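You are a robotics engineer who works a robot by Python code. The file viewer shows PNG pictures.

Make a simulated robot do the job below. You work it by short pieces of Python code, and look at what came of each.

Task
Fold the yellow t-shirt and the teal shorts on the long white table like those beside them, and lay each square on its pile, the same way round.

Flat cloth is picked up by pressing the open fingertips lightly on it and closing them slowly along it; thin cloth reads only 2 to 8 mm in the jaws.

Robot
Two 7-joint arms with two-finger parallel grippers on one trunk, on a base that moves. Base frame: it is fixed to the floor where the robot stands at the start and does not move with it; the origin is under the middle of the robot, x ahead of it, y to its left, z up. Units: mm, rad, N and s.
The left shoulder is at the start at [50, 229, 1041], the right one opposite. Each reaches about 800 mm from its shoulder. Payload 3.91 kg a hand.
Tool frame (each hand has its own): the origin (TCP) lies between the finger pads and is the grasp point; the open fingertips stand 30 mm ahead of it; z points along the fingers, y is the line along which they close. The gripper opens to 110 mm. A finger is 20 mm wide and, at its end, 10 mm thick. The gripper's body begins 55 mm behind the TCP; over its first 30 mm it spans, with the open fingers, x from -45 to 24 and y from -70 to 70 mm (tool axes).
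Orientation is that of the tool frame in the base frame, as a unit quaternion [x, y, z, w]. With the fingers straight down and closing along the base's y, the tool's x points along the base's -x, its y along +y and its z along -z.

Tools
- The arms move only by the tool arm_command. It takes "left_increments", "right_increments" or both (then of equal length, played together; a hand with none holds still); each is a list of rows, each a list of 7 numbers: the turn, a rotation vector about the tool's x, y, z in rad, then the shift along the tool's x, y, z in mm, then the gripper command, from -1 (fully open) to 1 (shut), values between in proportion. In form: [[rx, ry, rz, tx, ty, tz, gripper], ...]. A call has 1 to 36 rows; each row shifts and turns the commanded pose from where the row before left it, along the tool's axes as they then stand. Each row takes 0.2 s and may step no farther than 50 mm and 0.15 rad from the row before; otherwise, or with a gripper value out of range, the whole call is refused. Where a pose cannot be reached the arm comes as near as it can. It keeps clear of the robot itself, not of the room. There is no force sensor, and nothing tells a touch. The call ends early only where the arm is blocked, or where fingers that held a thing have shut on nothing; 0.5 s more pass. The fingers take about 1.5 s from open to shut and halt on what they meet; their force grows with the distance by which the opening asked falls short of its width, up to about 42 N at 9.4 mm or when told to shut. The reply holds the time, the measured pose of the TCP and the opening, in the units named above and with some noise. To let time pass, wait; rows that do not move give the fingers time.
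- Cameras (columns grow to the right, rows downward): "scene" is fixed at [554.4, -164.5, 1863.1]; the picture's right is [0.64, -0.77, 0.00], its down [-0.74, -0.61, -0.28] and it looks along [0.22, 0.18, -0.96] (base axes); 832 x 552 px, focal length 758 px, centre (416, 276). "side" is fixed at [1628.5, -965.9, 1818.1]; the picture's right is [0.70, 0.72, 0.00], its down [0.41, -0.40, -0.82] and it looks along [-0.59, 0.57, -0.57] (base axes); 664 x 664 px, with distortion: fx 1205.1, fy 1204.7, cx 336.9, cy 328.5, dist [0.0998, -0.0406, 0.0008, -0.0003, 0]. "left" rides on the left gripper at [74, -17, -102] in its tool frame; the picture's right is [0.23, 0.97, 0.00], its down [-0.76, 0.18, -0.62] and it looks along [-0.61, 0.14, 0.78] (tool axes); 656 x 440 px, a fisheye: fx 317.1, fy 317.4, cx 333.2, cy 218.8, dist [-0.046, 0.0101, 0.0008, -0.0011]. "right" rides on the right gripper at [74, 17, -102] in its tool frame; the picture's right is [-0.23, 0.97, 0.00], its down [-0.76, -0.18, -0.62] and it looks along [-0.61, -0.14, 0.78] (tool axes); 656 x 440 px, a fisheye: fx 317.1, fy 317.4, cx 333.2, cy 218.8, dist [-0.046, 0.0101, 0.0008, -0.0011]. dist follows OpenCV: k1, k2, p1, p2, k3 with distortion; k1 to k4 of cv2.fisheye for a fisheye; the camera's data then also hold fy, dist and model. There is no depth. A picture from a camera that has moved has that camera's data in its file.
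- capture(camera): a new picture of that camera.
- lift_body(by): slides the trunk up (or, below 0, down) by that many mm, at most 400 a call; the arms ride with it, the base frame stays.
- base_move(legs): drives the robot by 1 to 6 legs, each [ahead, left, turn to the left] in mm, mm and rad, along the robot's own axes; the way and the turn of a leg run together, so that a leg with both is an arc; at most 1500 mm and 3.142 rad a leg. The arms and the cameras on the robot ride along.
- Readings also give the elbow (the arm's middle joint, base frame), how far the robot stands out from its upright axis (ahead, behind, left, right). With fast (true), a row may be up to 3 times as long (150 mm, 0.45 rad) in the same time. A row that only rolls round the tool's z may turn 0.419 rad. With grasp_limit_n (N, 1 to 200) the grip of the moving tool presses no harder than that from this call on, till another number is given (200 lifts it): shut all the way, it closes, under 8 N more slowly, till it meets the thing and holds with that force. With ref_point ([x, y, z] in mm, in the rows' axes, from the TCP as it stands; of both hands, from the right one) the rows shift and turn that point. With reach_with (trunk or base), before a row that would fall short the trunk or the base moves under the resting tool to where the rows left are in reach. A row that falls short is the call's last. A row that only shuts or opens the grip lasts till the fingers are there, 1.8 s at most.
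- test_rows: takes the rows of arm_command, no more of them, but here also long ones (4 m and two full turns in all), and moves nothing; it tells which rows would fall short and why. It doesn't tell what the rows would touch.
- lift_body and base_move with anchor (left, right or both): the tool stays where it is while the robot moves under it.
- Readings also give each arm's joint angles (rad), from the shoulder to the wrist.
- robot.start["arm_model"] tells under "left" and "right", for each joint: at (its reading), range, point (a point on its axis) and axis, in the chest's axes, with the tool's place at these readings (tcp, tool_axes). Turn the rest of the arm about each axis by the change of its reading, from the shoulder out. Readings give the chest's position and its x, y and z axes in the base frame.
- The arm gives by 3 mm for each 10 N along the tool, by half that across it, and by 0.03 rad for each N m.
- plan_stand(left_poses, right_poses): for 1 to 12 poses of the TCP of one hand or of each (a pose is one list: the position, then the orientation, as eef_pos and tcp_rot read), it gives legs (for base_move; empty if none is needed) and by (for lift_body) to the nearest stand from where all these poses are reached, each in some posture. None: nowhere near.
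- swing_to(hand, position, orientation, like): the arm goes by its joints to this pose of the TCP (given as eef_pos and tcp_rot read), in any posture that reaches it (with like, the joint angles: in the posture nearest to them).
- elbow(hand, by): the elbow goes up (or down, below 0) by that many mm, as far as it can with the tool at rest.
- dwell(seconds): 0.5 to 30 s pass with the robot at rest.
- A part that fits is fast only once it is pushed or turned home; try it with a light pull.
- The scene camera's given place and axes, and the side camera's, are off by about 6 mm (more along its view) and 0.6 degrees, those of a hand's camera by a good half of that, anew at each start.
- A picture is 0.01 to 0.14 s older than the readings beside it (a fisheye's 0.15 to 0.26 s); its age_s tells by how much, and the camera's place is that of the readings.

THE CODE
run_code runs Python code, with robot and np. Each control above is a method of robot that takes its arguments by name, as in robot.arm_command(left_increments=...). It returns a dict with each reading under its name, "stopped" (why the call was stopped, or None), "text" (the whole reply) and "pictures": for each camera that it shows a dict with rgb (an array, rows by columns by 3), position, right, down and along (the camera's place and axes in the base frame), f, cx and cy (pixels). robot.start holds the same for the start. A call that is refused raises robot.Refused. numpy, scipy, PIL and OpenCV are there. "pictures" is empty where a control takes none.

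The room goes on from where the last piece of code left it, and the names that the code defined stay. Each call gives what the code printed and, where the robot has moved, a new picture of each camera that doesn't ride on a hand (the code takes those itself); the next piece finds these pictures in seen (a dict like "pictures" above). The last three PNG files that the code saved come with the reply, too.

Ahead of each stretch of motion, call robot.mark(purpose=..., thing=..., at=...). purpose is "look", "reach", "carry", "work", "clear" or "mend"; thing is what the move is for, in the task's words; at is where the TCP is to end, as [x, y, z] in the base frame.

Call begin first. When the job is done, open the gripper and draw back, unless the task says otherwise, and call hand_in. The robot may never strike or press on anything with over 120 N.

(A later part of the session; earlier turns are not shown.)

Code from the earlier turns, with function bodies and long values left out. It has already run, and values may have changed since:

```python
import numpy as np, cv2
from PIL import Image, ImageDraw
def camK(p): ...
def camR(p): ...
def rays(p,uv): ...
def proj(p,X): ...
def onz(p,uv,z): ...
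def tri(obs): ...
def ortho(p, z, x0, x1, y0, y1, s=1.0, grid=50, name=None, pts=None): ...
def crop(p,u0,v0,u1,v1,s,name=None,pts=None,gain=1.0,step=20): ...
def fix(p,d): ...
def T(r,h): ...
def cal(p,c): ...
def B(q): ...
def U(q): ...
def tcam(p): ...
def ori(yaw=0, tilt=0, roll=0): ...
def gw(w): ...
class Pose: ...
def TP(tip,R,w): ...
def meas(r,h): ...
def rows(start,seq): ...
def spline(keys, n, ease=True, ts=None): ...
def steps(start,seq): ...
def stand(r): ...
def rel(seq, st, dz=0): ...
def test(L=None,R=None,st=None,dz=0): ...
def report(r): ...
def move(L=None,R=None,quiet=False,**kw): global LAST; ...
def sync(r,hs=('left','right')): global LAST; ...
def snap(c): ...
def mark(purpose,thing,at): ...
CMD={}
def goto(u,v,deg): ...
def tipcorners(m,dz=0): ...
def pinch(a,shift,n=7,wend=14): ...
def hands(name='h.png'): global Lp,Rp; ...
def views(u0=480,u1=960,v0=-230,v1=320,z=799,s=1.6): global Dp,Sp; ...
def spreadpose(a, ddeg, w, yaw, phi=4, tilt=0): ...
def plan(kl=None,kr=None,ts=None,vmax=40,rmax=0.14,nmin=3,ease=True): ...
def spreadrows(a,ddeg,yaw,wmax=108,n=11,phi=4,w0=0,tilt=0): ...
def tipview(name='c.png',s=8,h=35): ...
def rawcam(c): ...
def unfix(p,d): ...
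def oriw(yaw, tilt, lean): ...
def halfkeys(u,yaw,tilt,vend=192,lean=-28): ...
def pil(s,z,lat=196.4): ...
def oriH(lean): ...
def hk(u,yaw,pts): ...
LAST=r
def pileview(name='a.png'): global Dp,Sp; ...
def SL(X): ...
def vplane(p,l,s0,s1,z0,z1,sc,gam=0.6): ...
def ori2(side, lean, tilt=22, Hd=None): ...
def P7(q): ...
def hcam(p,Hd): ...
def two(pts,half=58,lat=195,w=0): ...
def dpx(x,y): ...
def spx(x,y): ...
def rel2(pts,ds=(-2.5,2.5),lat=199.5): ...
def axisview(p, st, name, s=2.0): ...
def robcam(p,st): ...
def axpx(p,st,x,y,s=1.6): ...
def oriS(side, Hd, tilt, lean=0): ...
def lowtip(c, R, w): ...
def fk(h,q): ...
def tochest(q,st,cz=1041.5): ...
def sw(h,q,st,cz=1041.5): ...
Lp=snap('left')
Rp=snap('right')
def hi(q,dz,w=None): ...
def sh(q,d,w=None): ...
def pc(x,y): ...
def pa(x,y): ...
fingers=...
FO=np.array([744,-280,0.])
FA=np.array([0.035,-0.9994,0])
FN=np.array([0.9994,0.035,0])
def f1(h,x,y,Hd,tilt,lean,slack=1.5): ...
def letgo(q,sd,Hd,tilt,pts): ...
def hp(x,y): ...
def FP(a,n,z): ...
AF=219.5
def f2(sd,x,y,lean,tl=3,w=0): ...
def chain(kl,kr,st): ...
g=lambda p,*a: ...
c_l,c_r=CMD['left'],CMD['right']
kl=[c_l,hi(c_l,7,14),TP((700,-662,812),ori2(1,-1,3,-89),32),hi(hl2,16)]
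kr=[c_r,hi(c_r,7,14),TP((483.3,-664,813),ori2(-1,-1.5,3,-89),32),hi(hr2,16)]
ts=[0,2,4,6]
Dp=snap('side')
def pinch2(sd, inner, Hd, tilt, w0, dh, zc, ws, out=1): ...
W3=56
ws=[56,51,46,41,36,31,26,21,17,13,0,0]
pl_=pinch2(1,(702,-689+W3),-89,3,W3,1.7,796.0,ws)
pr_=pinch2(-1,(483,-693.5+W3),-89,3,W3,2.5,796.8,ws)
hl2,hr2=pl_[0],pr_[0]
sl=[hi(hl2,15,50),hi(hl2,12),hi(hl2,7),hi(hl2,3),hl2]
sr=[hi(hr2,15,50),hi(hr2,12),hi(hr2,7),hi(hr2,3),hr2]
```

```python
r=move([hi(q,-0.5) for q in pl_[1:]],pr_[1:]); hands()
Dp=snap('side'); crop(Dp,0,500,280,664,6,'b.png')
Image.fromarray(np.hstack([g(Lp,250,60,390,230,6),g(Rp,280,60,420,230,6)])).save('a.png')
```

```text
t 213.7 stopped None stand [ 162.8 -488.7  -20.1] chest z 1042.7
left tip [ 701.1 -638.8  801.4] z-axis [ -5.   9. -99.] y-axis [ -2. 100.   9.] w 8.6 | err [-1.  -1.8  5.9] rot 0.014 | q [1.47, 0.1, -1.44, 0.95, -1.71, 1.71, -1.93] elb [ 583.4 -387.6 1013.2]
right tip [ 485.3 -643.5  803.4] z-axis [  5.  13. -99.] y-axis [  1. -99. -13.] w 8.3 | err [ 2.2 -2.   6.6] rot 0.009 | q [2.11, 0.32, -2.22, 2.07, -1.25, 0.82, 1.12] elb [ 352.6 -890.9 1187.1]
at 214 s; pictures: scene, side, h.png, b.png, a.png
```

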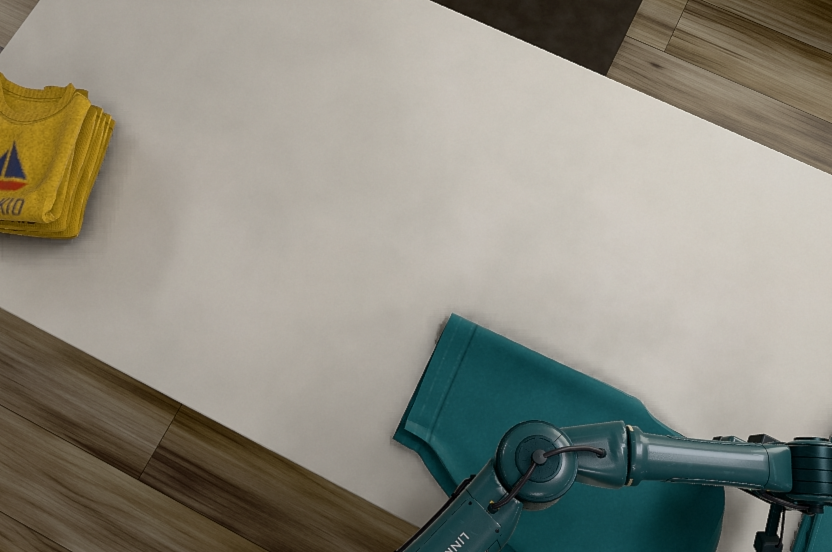

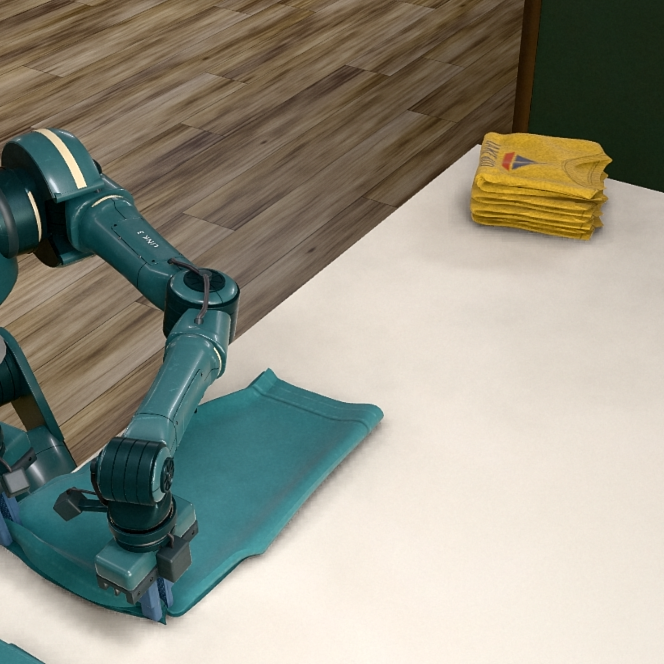

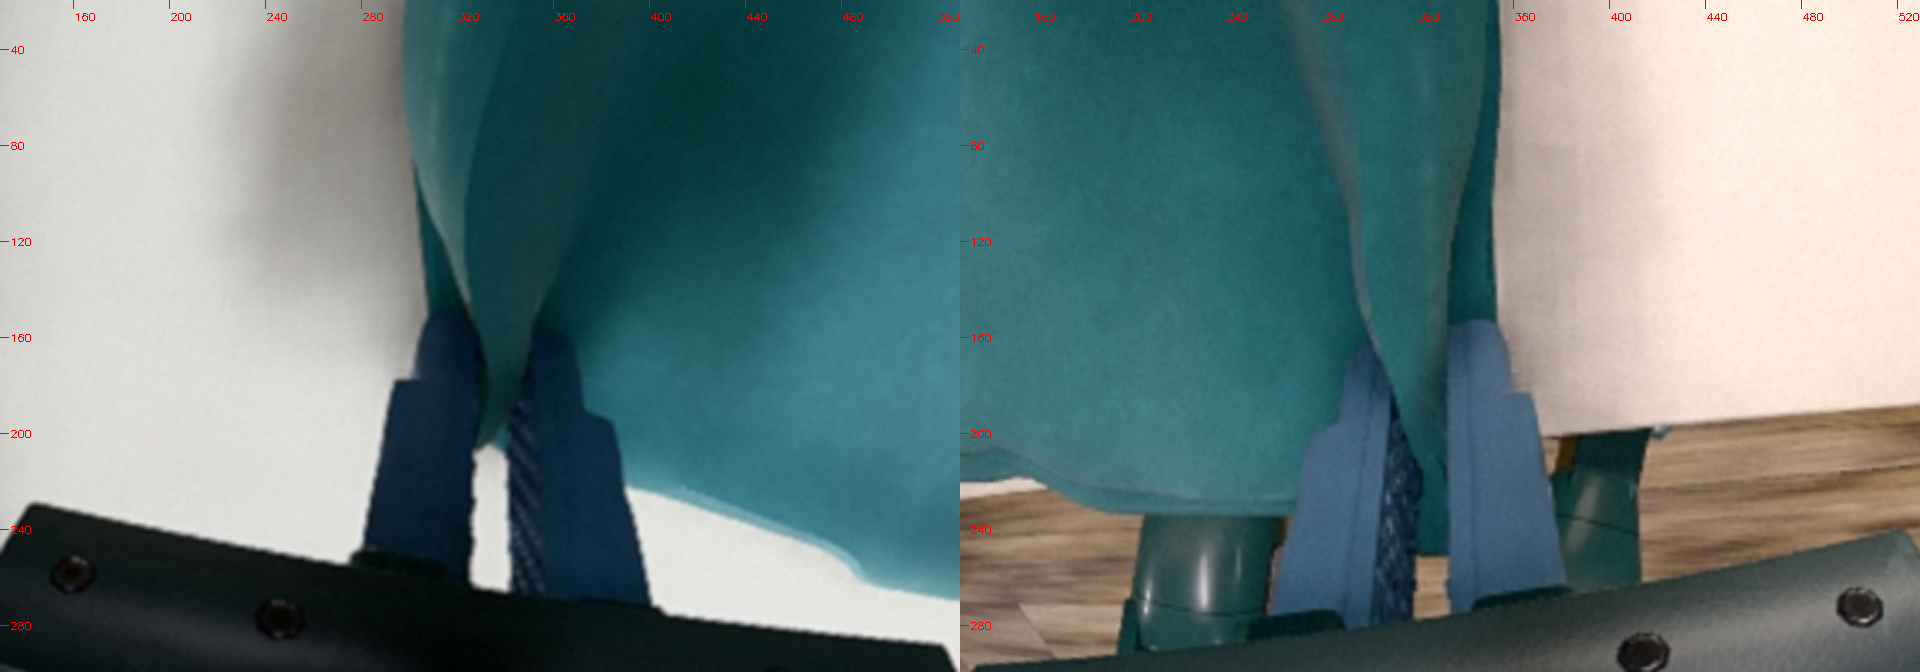

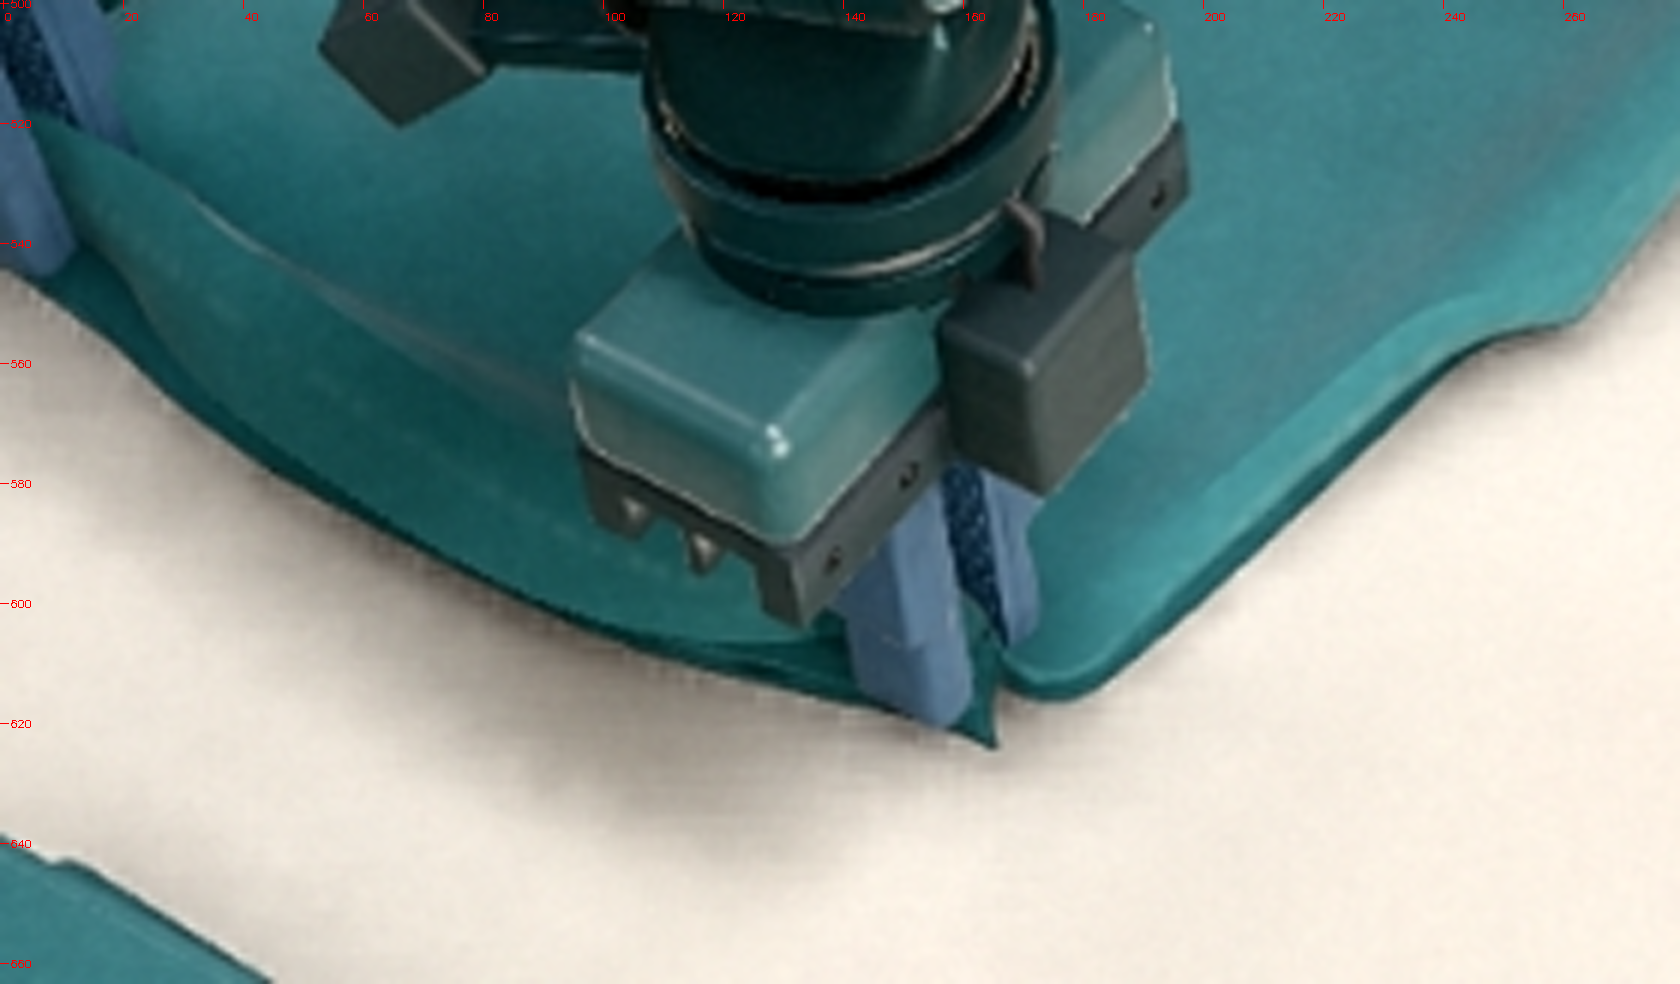

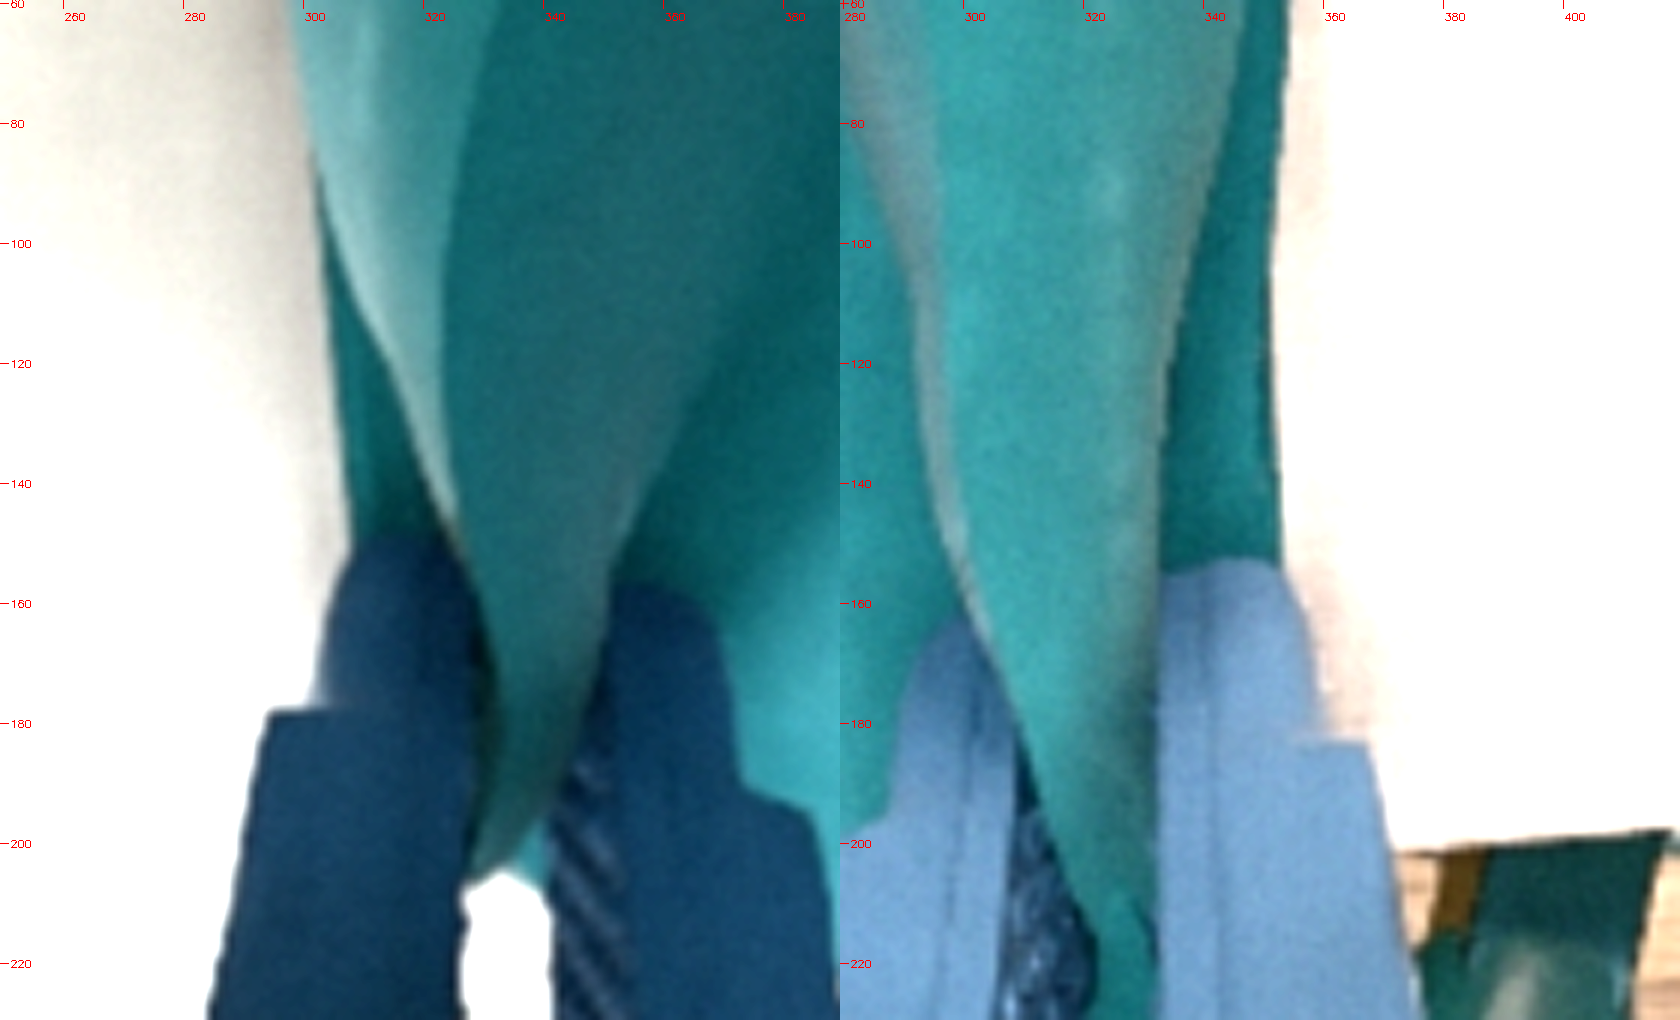

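```python
ml,mr=meas(LAST,'left'),meas(LAST,'right')
GA={h:((m.tip-FO)@FA,(m.tip-FO)@FN) for h,m in (('left',ml),('right',mr))}; print(GA)
def f2(sd,x,y,lean,tl=3,w=0):
    a,n=GA['left' if sd>0 else 'right']; R_=a-AF
    return TP(FP(AF+R_*x,n-0.5*sd,804+R_*y),ori2(sd,lean,tl,-88.5),w)
prof=[(0.91,0.17,-3),(0.66,0.52,4),(0.33,0.82,10),(0.0,0.95,15),(-0.30,0.80,21),(-0.56,0.52,28),(-0.77,0.29,33),(-0.90,0.15,36)]
KL=[f2(1,*p) for p in prof]; KR=[f2(-1,*p) for p in prof]
S4=(160,-290,-23)
print(chain(KL[3:],KR[3:],S4))
sl,sr=plan([CMD['left']]+KL[:4],[CMD['right']]+KR[:4],ts=[0,1,2.1,3.2,4.1],vmax=24); t=test(sl,sr); print(len(sl),t)
if t.startswith('every'):
    mark('work','teal shorts',KR[-1].p)
    r=move(sl,sr); hands()
    Sp=snap('scene'); Dp=snap('side')
    Image.fromarray(np.hstack([crop(Dp,0,300,420,664,2.4),crop(Sp,380,188,780,552,2.4)])).save('a.png')
```

```text
{'left': (np.float64(357.08663092410336), np.float64(-55.48037801843807)), 'right': (np.float64(354.1971431665488), np.float64(-271.2472566933168))}
every row is in reach
13 every row is in reach
t 216.8 stopped None stand [ 162.8 -488.7  -20.1] chest z 1042.4
left tip [ 695.7 -501.2  934.3] z-axis [ -4. -26. -96.] y-axis [ -3.  97. -26.] w 8.3 | err [-0.   0.1 -0.4] rot 0.004 | q [1.51, 0.74, -1.15, 1.6, -1.47, 1.72, -1.89] elb [ 583.4 -192.4 1036. ]
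right tip [ 482.  -509.4  931.7] z-axis [  6. -25. -97.] y-axis [  3. -97.  25.] w 8.1 | err [ 0.9 -0.5 -0.2] rot 0.006 | q [2.39, -0.23, -1.87, 1.66, -0.88, 1.36, 1.23] elb [ 359.2 -710.7 1256.2]
at 217 s; pictures: scene, side, h.png, a.png
```

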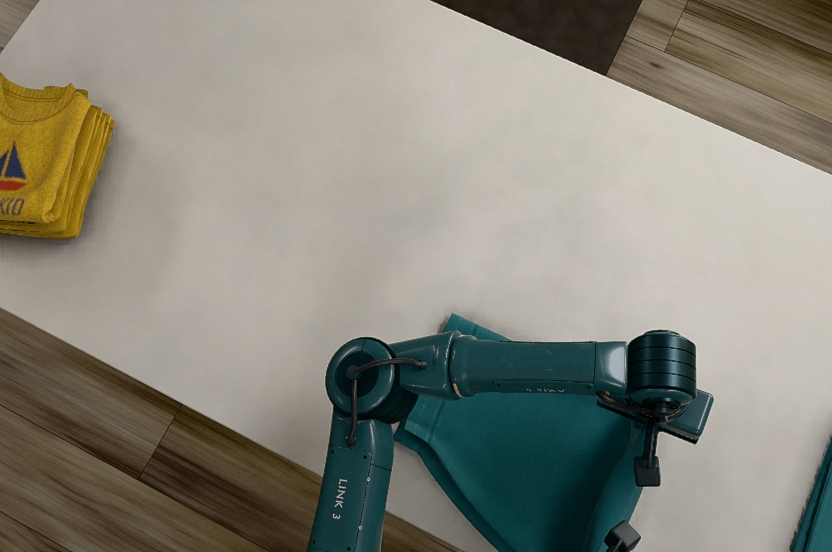

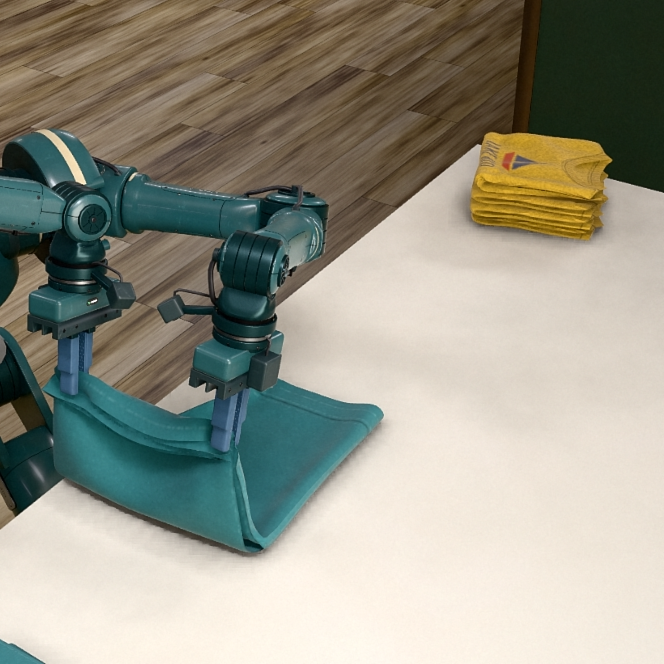

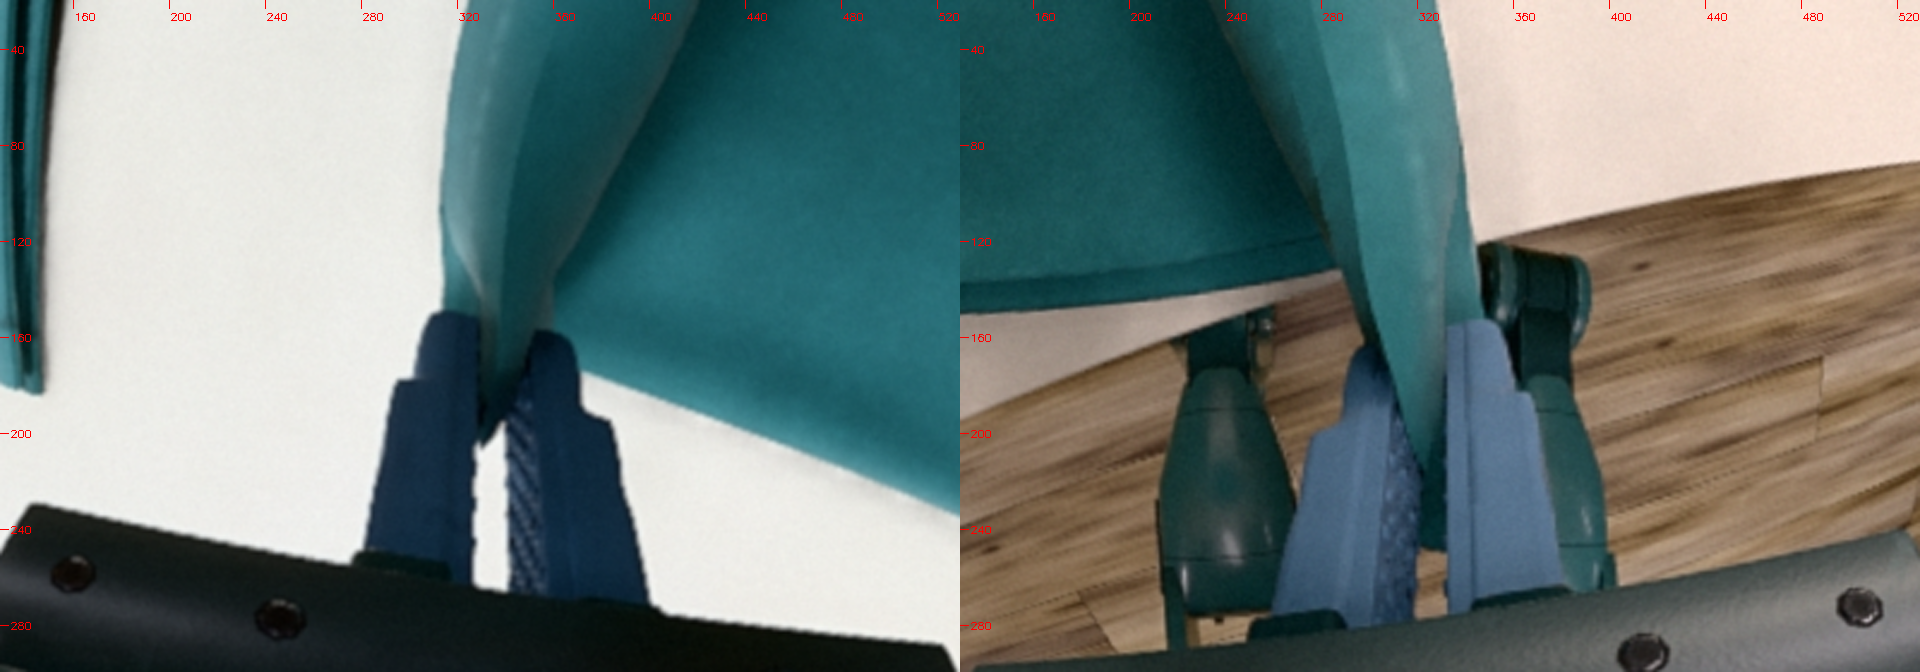

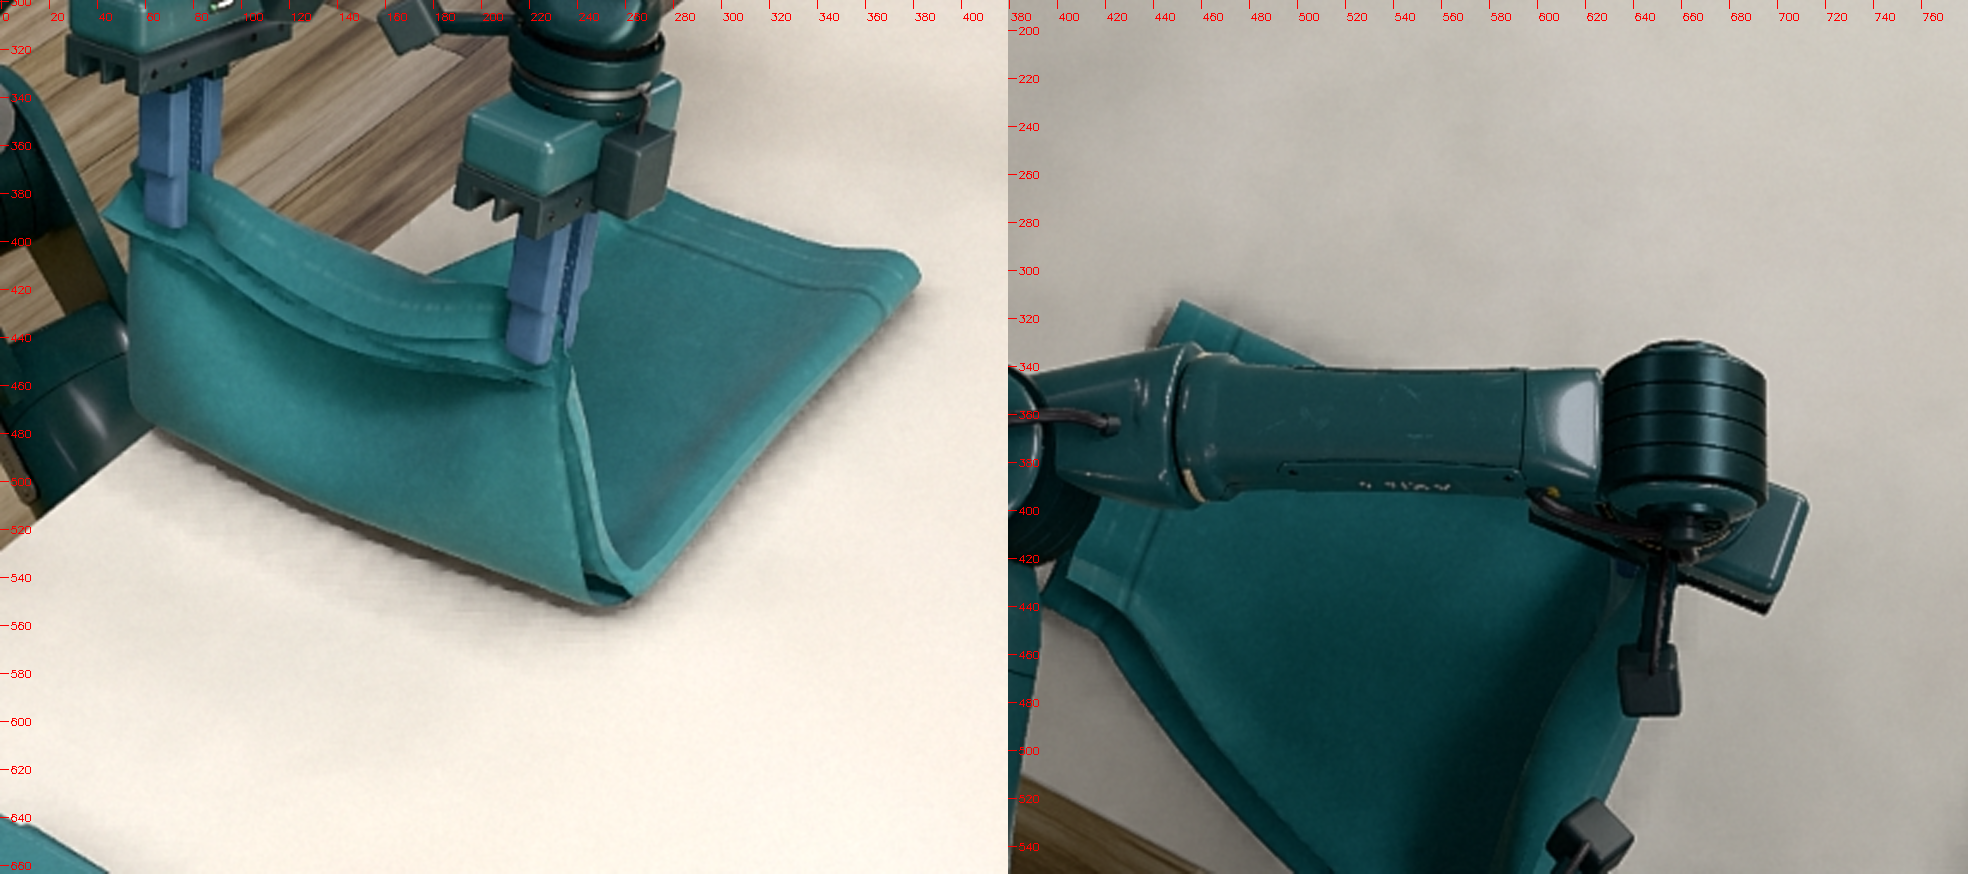

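```python
old=dict(CMD)
r=robot.base_move(legs=[goto(*S4)],anchor='both'); sync(r); report(r)
print([np.round(CMD[h].tip-old[h].tip,1) for h in CMD])
sl,sr=plan([CMD['left']]+KL[4:],[CMD['right']]+KR[4:],ts=[0,1,2.1,3.1,3.9],vmax=24); t=test(sl,sr); print(len(sl),t)
if t.startswith('every') and not r['stopped']:
    r=move(sl,sr); hands()
    views(400,860,-620,-150,806,1.9)
    crop(Dp,30,330,420,600,4,'b.png')
```

```text
t 221.9 stopped None stand [ 160.7 -291.3  -22.9] chest z 1042.1
left tip [ 694.9 -498.7  934.1] z-axis [ -4. -26. -97.] y-axis [ -2.  97. -26.] w 8.3 | err [0. 0. 0.] rot 0.0 | q [1.6, 0.2, -1.24, 1.07, -1.59, 1.65, -1.85] elb [ 594.5 -176.7 1058. ]
right tip [ 481.3 -506.7  931.1] z-axis [  6. -25. -97.] y-axis [  3. -97.  26.] w 8.1 | err [0. 0. 0.] rot 0.0 | q [2.39, 0.27, -2.07, 1.96, -1.07, 1.32, 0.96] elb [ 289.9 -664.6 1256.9]
[array([-0.9,  2.6, -0.6]), array([ 0.2,  2.2, -0.8])]
11 every row is in reach
t 224.8 stopped None stand [ 160.7 -291.2  -22.9] chest z 1042.0
left tip [ 690.9 -377.5  825.7] z-axis [ -4. -59. -81.] y-axis [ -3.  81. -59.] w 8.1 | err [-0.5  0.1  1.1] rot 0.006 | q [1.14, 0.82, -1.11, 1.7, -1.56, 1.18, -1.98] elb [569.5  18.7 956.9]
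right tip [ 476.2 -387.1  824.9] z-axis [  7. -59. -81.] y-axis [  2. -81.  59.] w 7.8 | err [-0.6  0.6  0.7] rot 0.003 | q [2.07, -0.36, -2.01, 1.69, -1.26, 1.56, 1.41] elb [ 399.5 -501.4 1169.1]
at 225 s; pictures: scene, side, h.png, a.png, b.png
```

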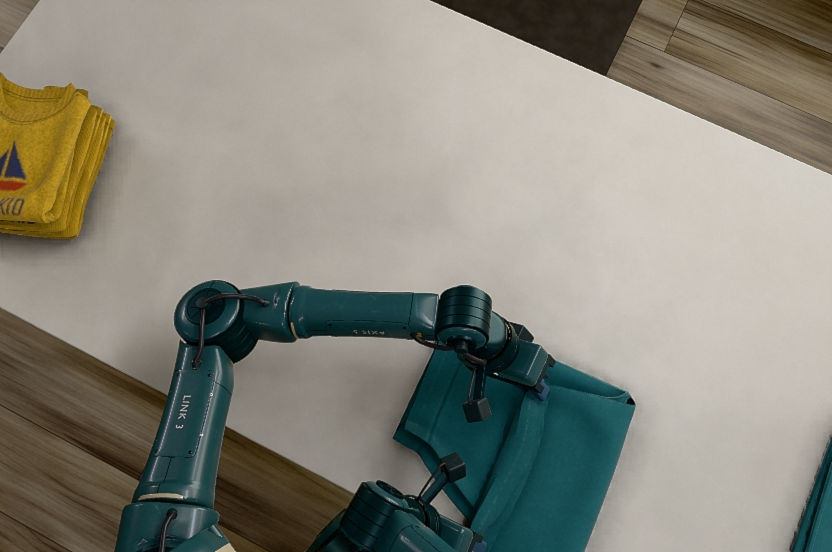

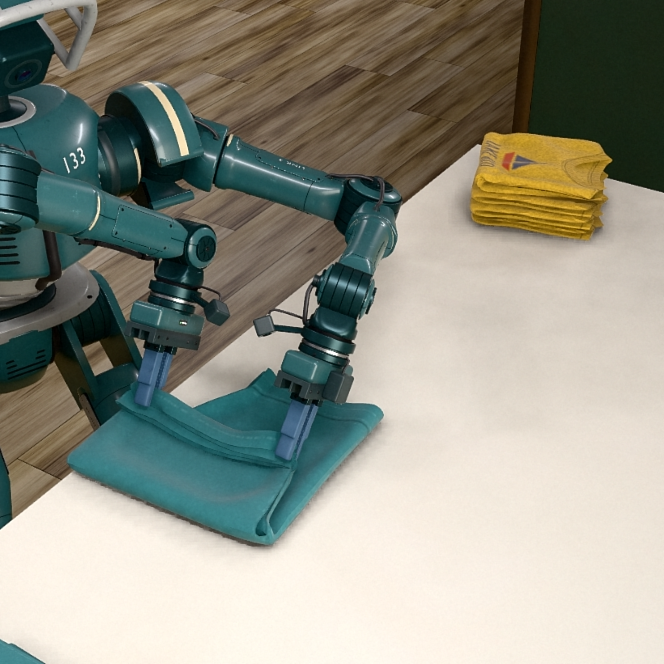

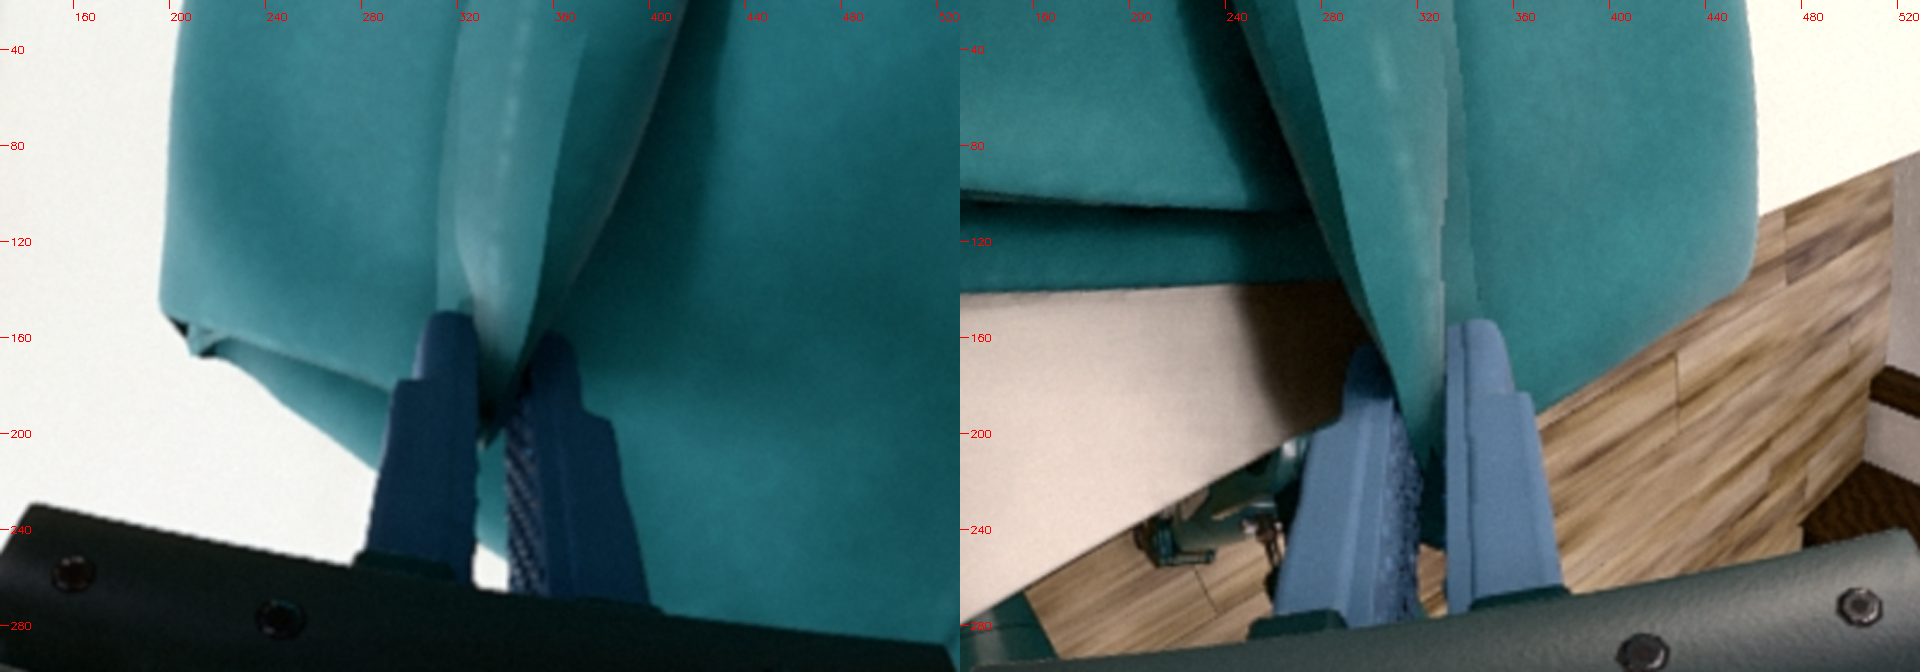

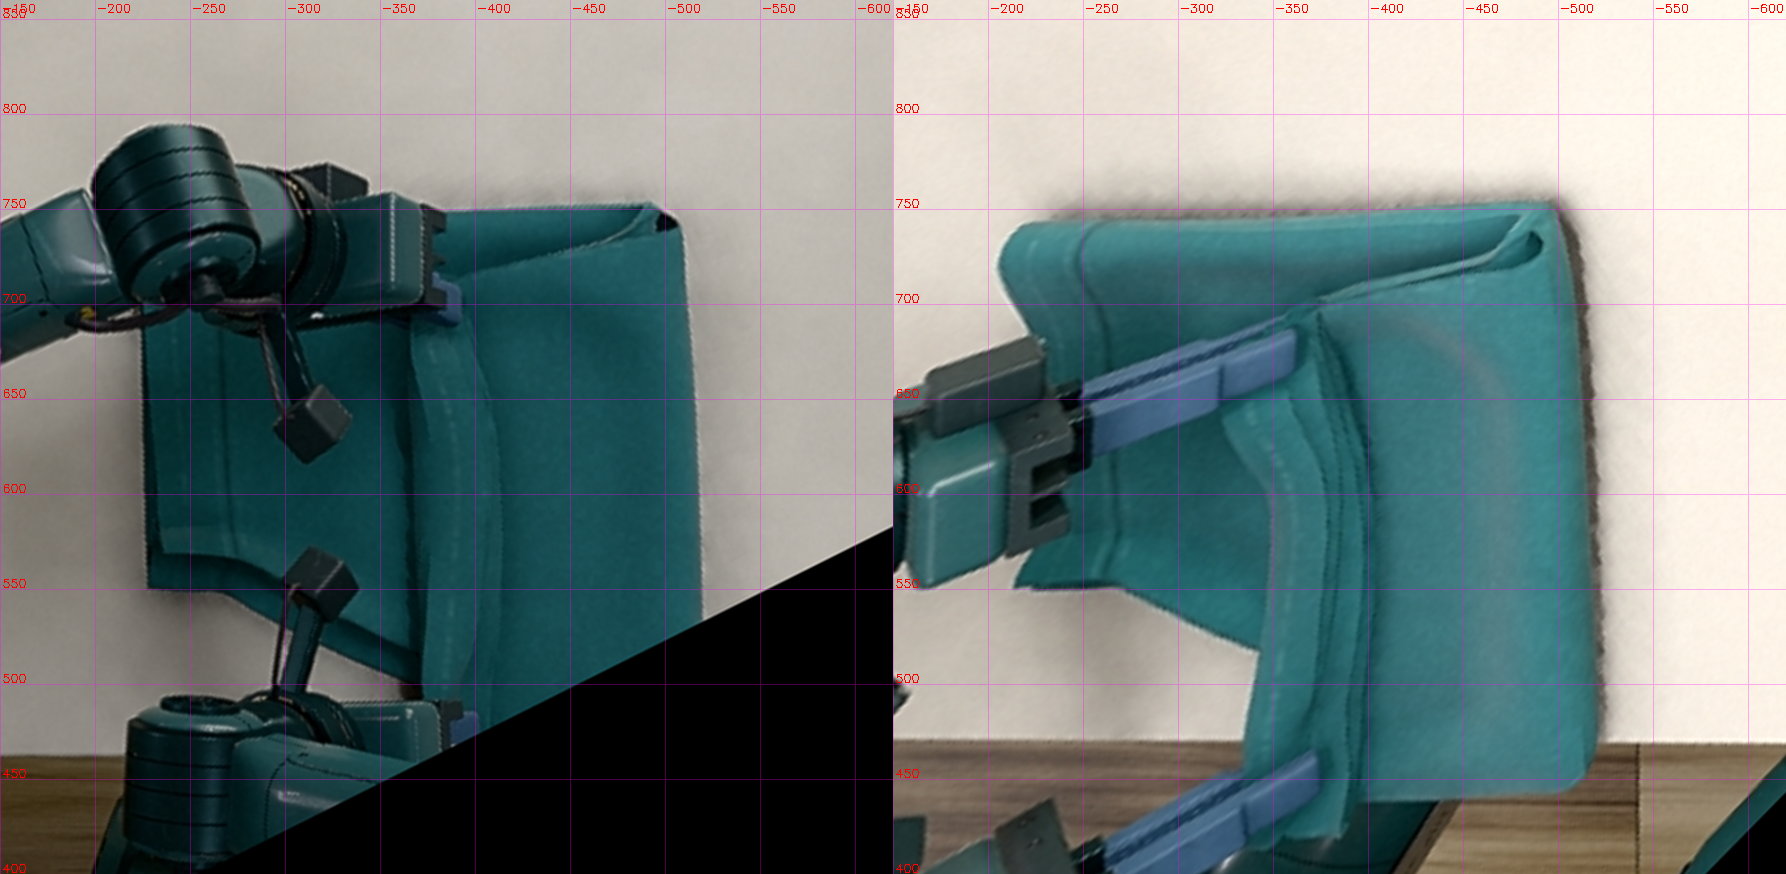

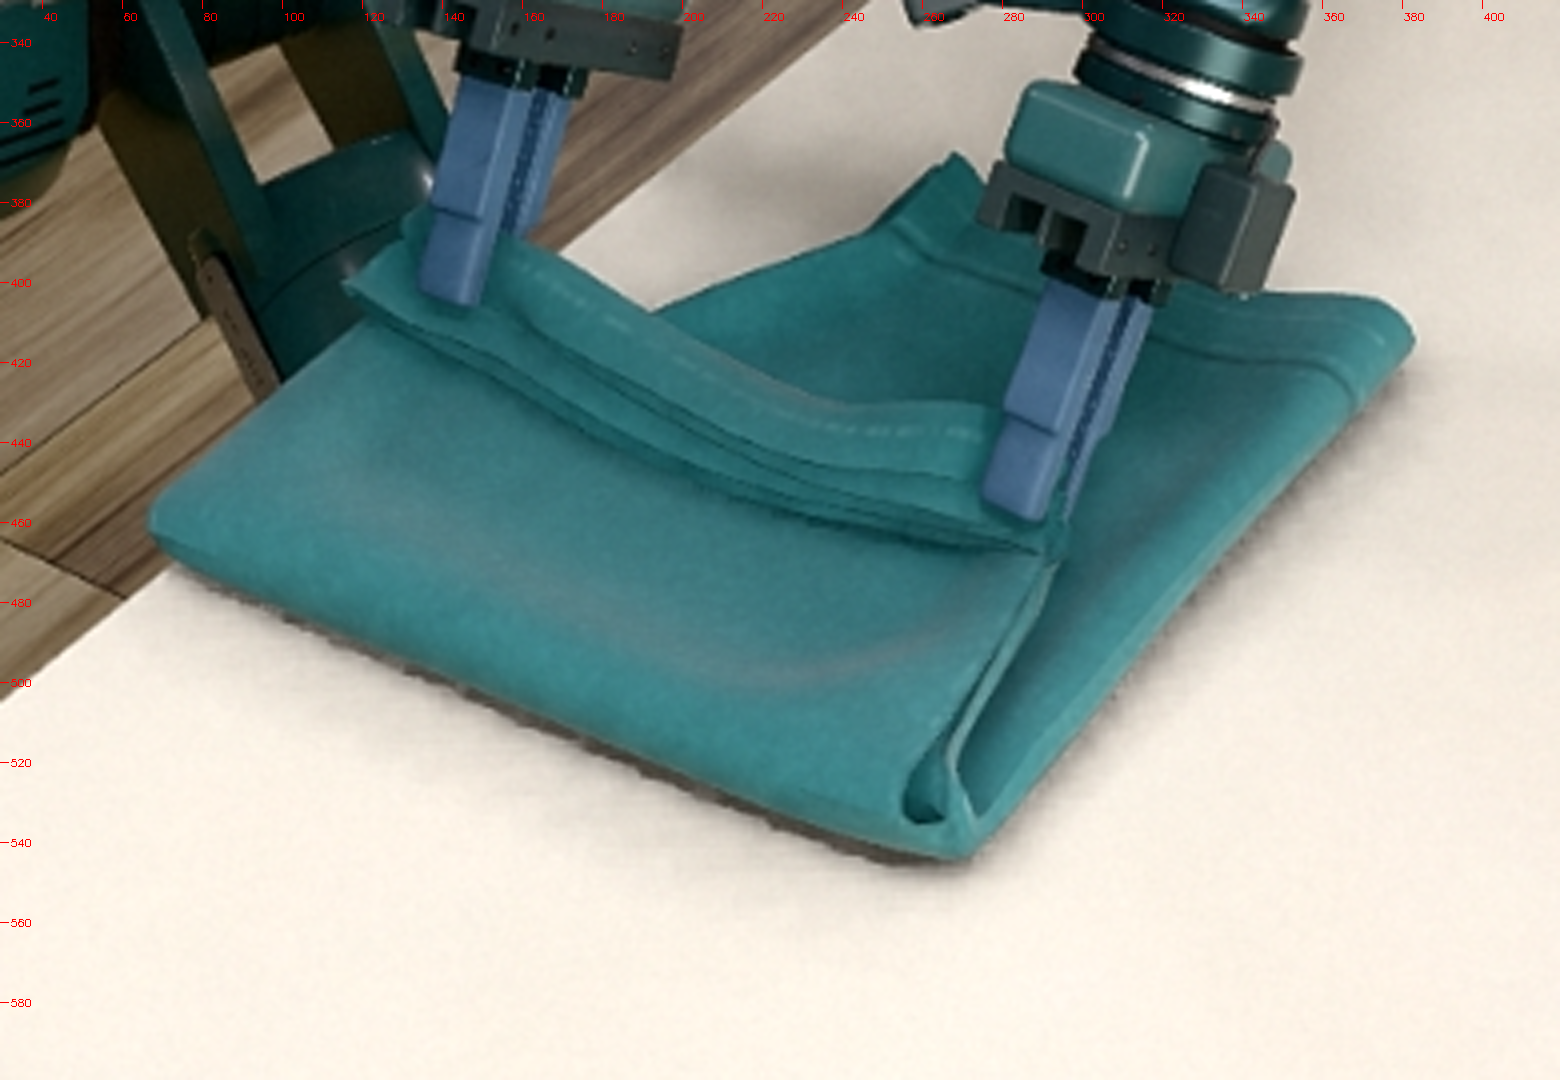

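```python
el=TP((691.3,-353,825),ori2(1,37,3,-88.7),0); er=TP((476.8,-356,821),ori2(-1,33,3,-88.7),0)
sl=spline([CMD['left'],el],5); sr=spline([CMD['right'],er],5); t=test(sl,sr); print(t)
if t.startswith('every'):
    r=move(sl,sr); hands()
    views(400,860,-620,-150,806,1.9)
    crop(Dp,30,330,420,600,4,'b.png')
```

```text
every row is in reach
t 226.2 stopped None stand [ 160.7 -291.2  -22.9] chest z 1042.1
left tip [ 690.9 -353.   825.5] z-axis [ -4. -60. -80.] y-axis [ -2.  80. -60.] w 8.1 | err [-0.4 -0.   0.5] rot 0.004 | q [1.11, 0.9, -1.08, 1.73, -1.52, 1.17, -2.04] elb [558.6  41.7 957.9]
right tip [ 476.  -355.8  821.1] z-axis [  6. -54. -84.] y-axis [  3. -84.  55.] w 7.8 | err [-0.8  0.2  0.1] rot 0.006 | q [1.99, -0.4, -1.95, 1.62, -1.29, 1.61, 1.42] elb [ 407.3 -493.9 1149. ]
at 226 s; pictures: scene, side, h.png, a.png, b.png
```

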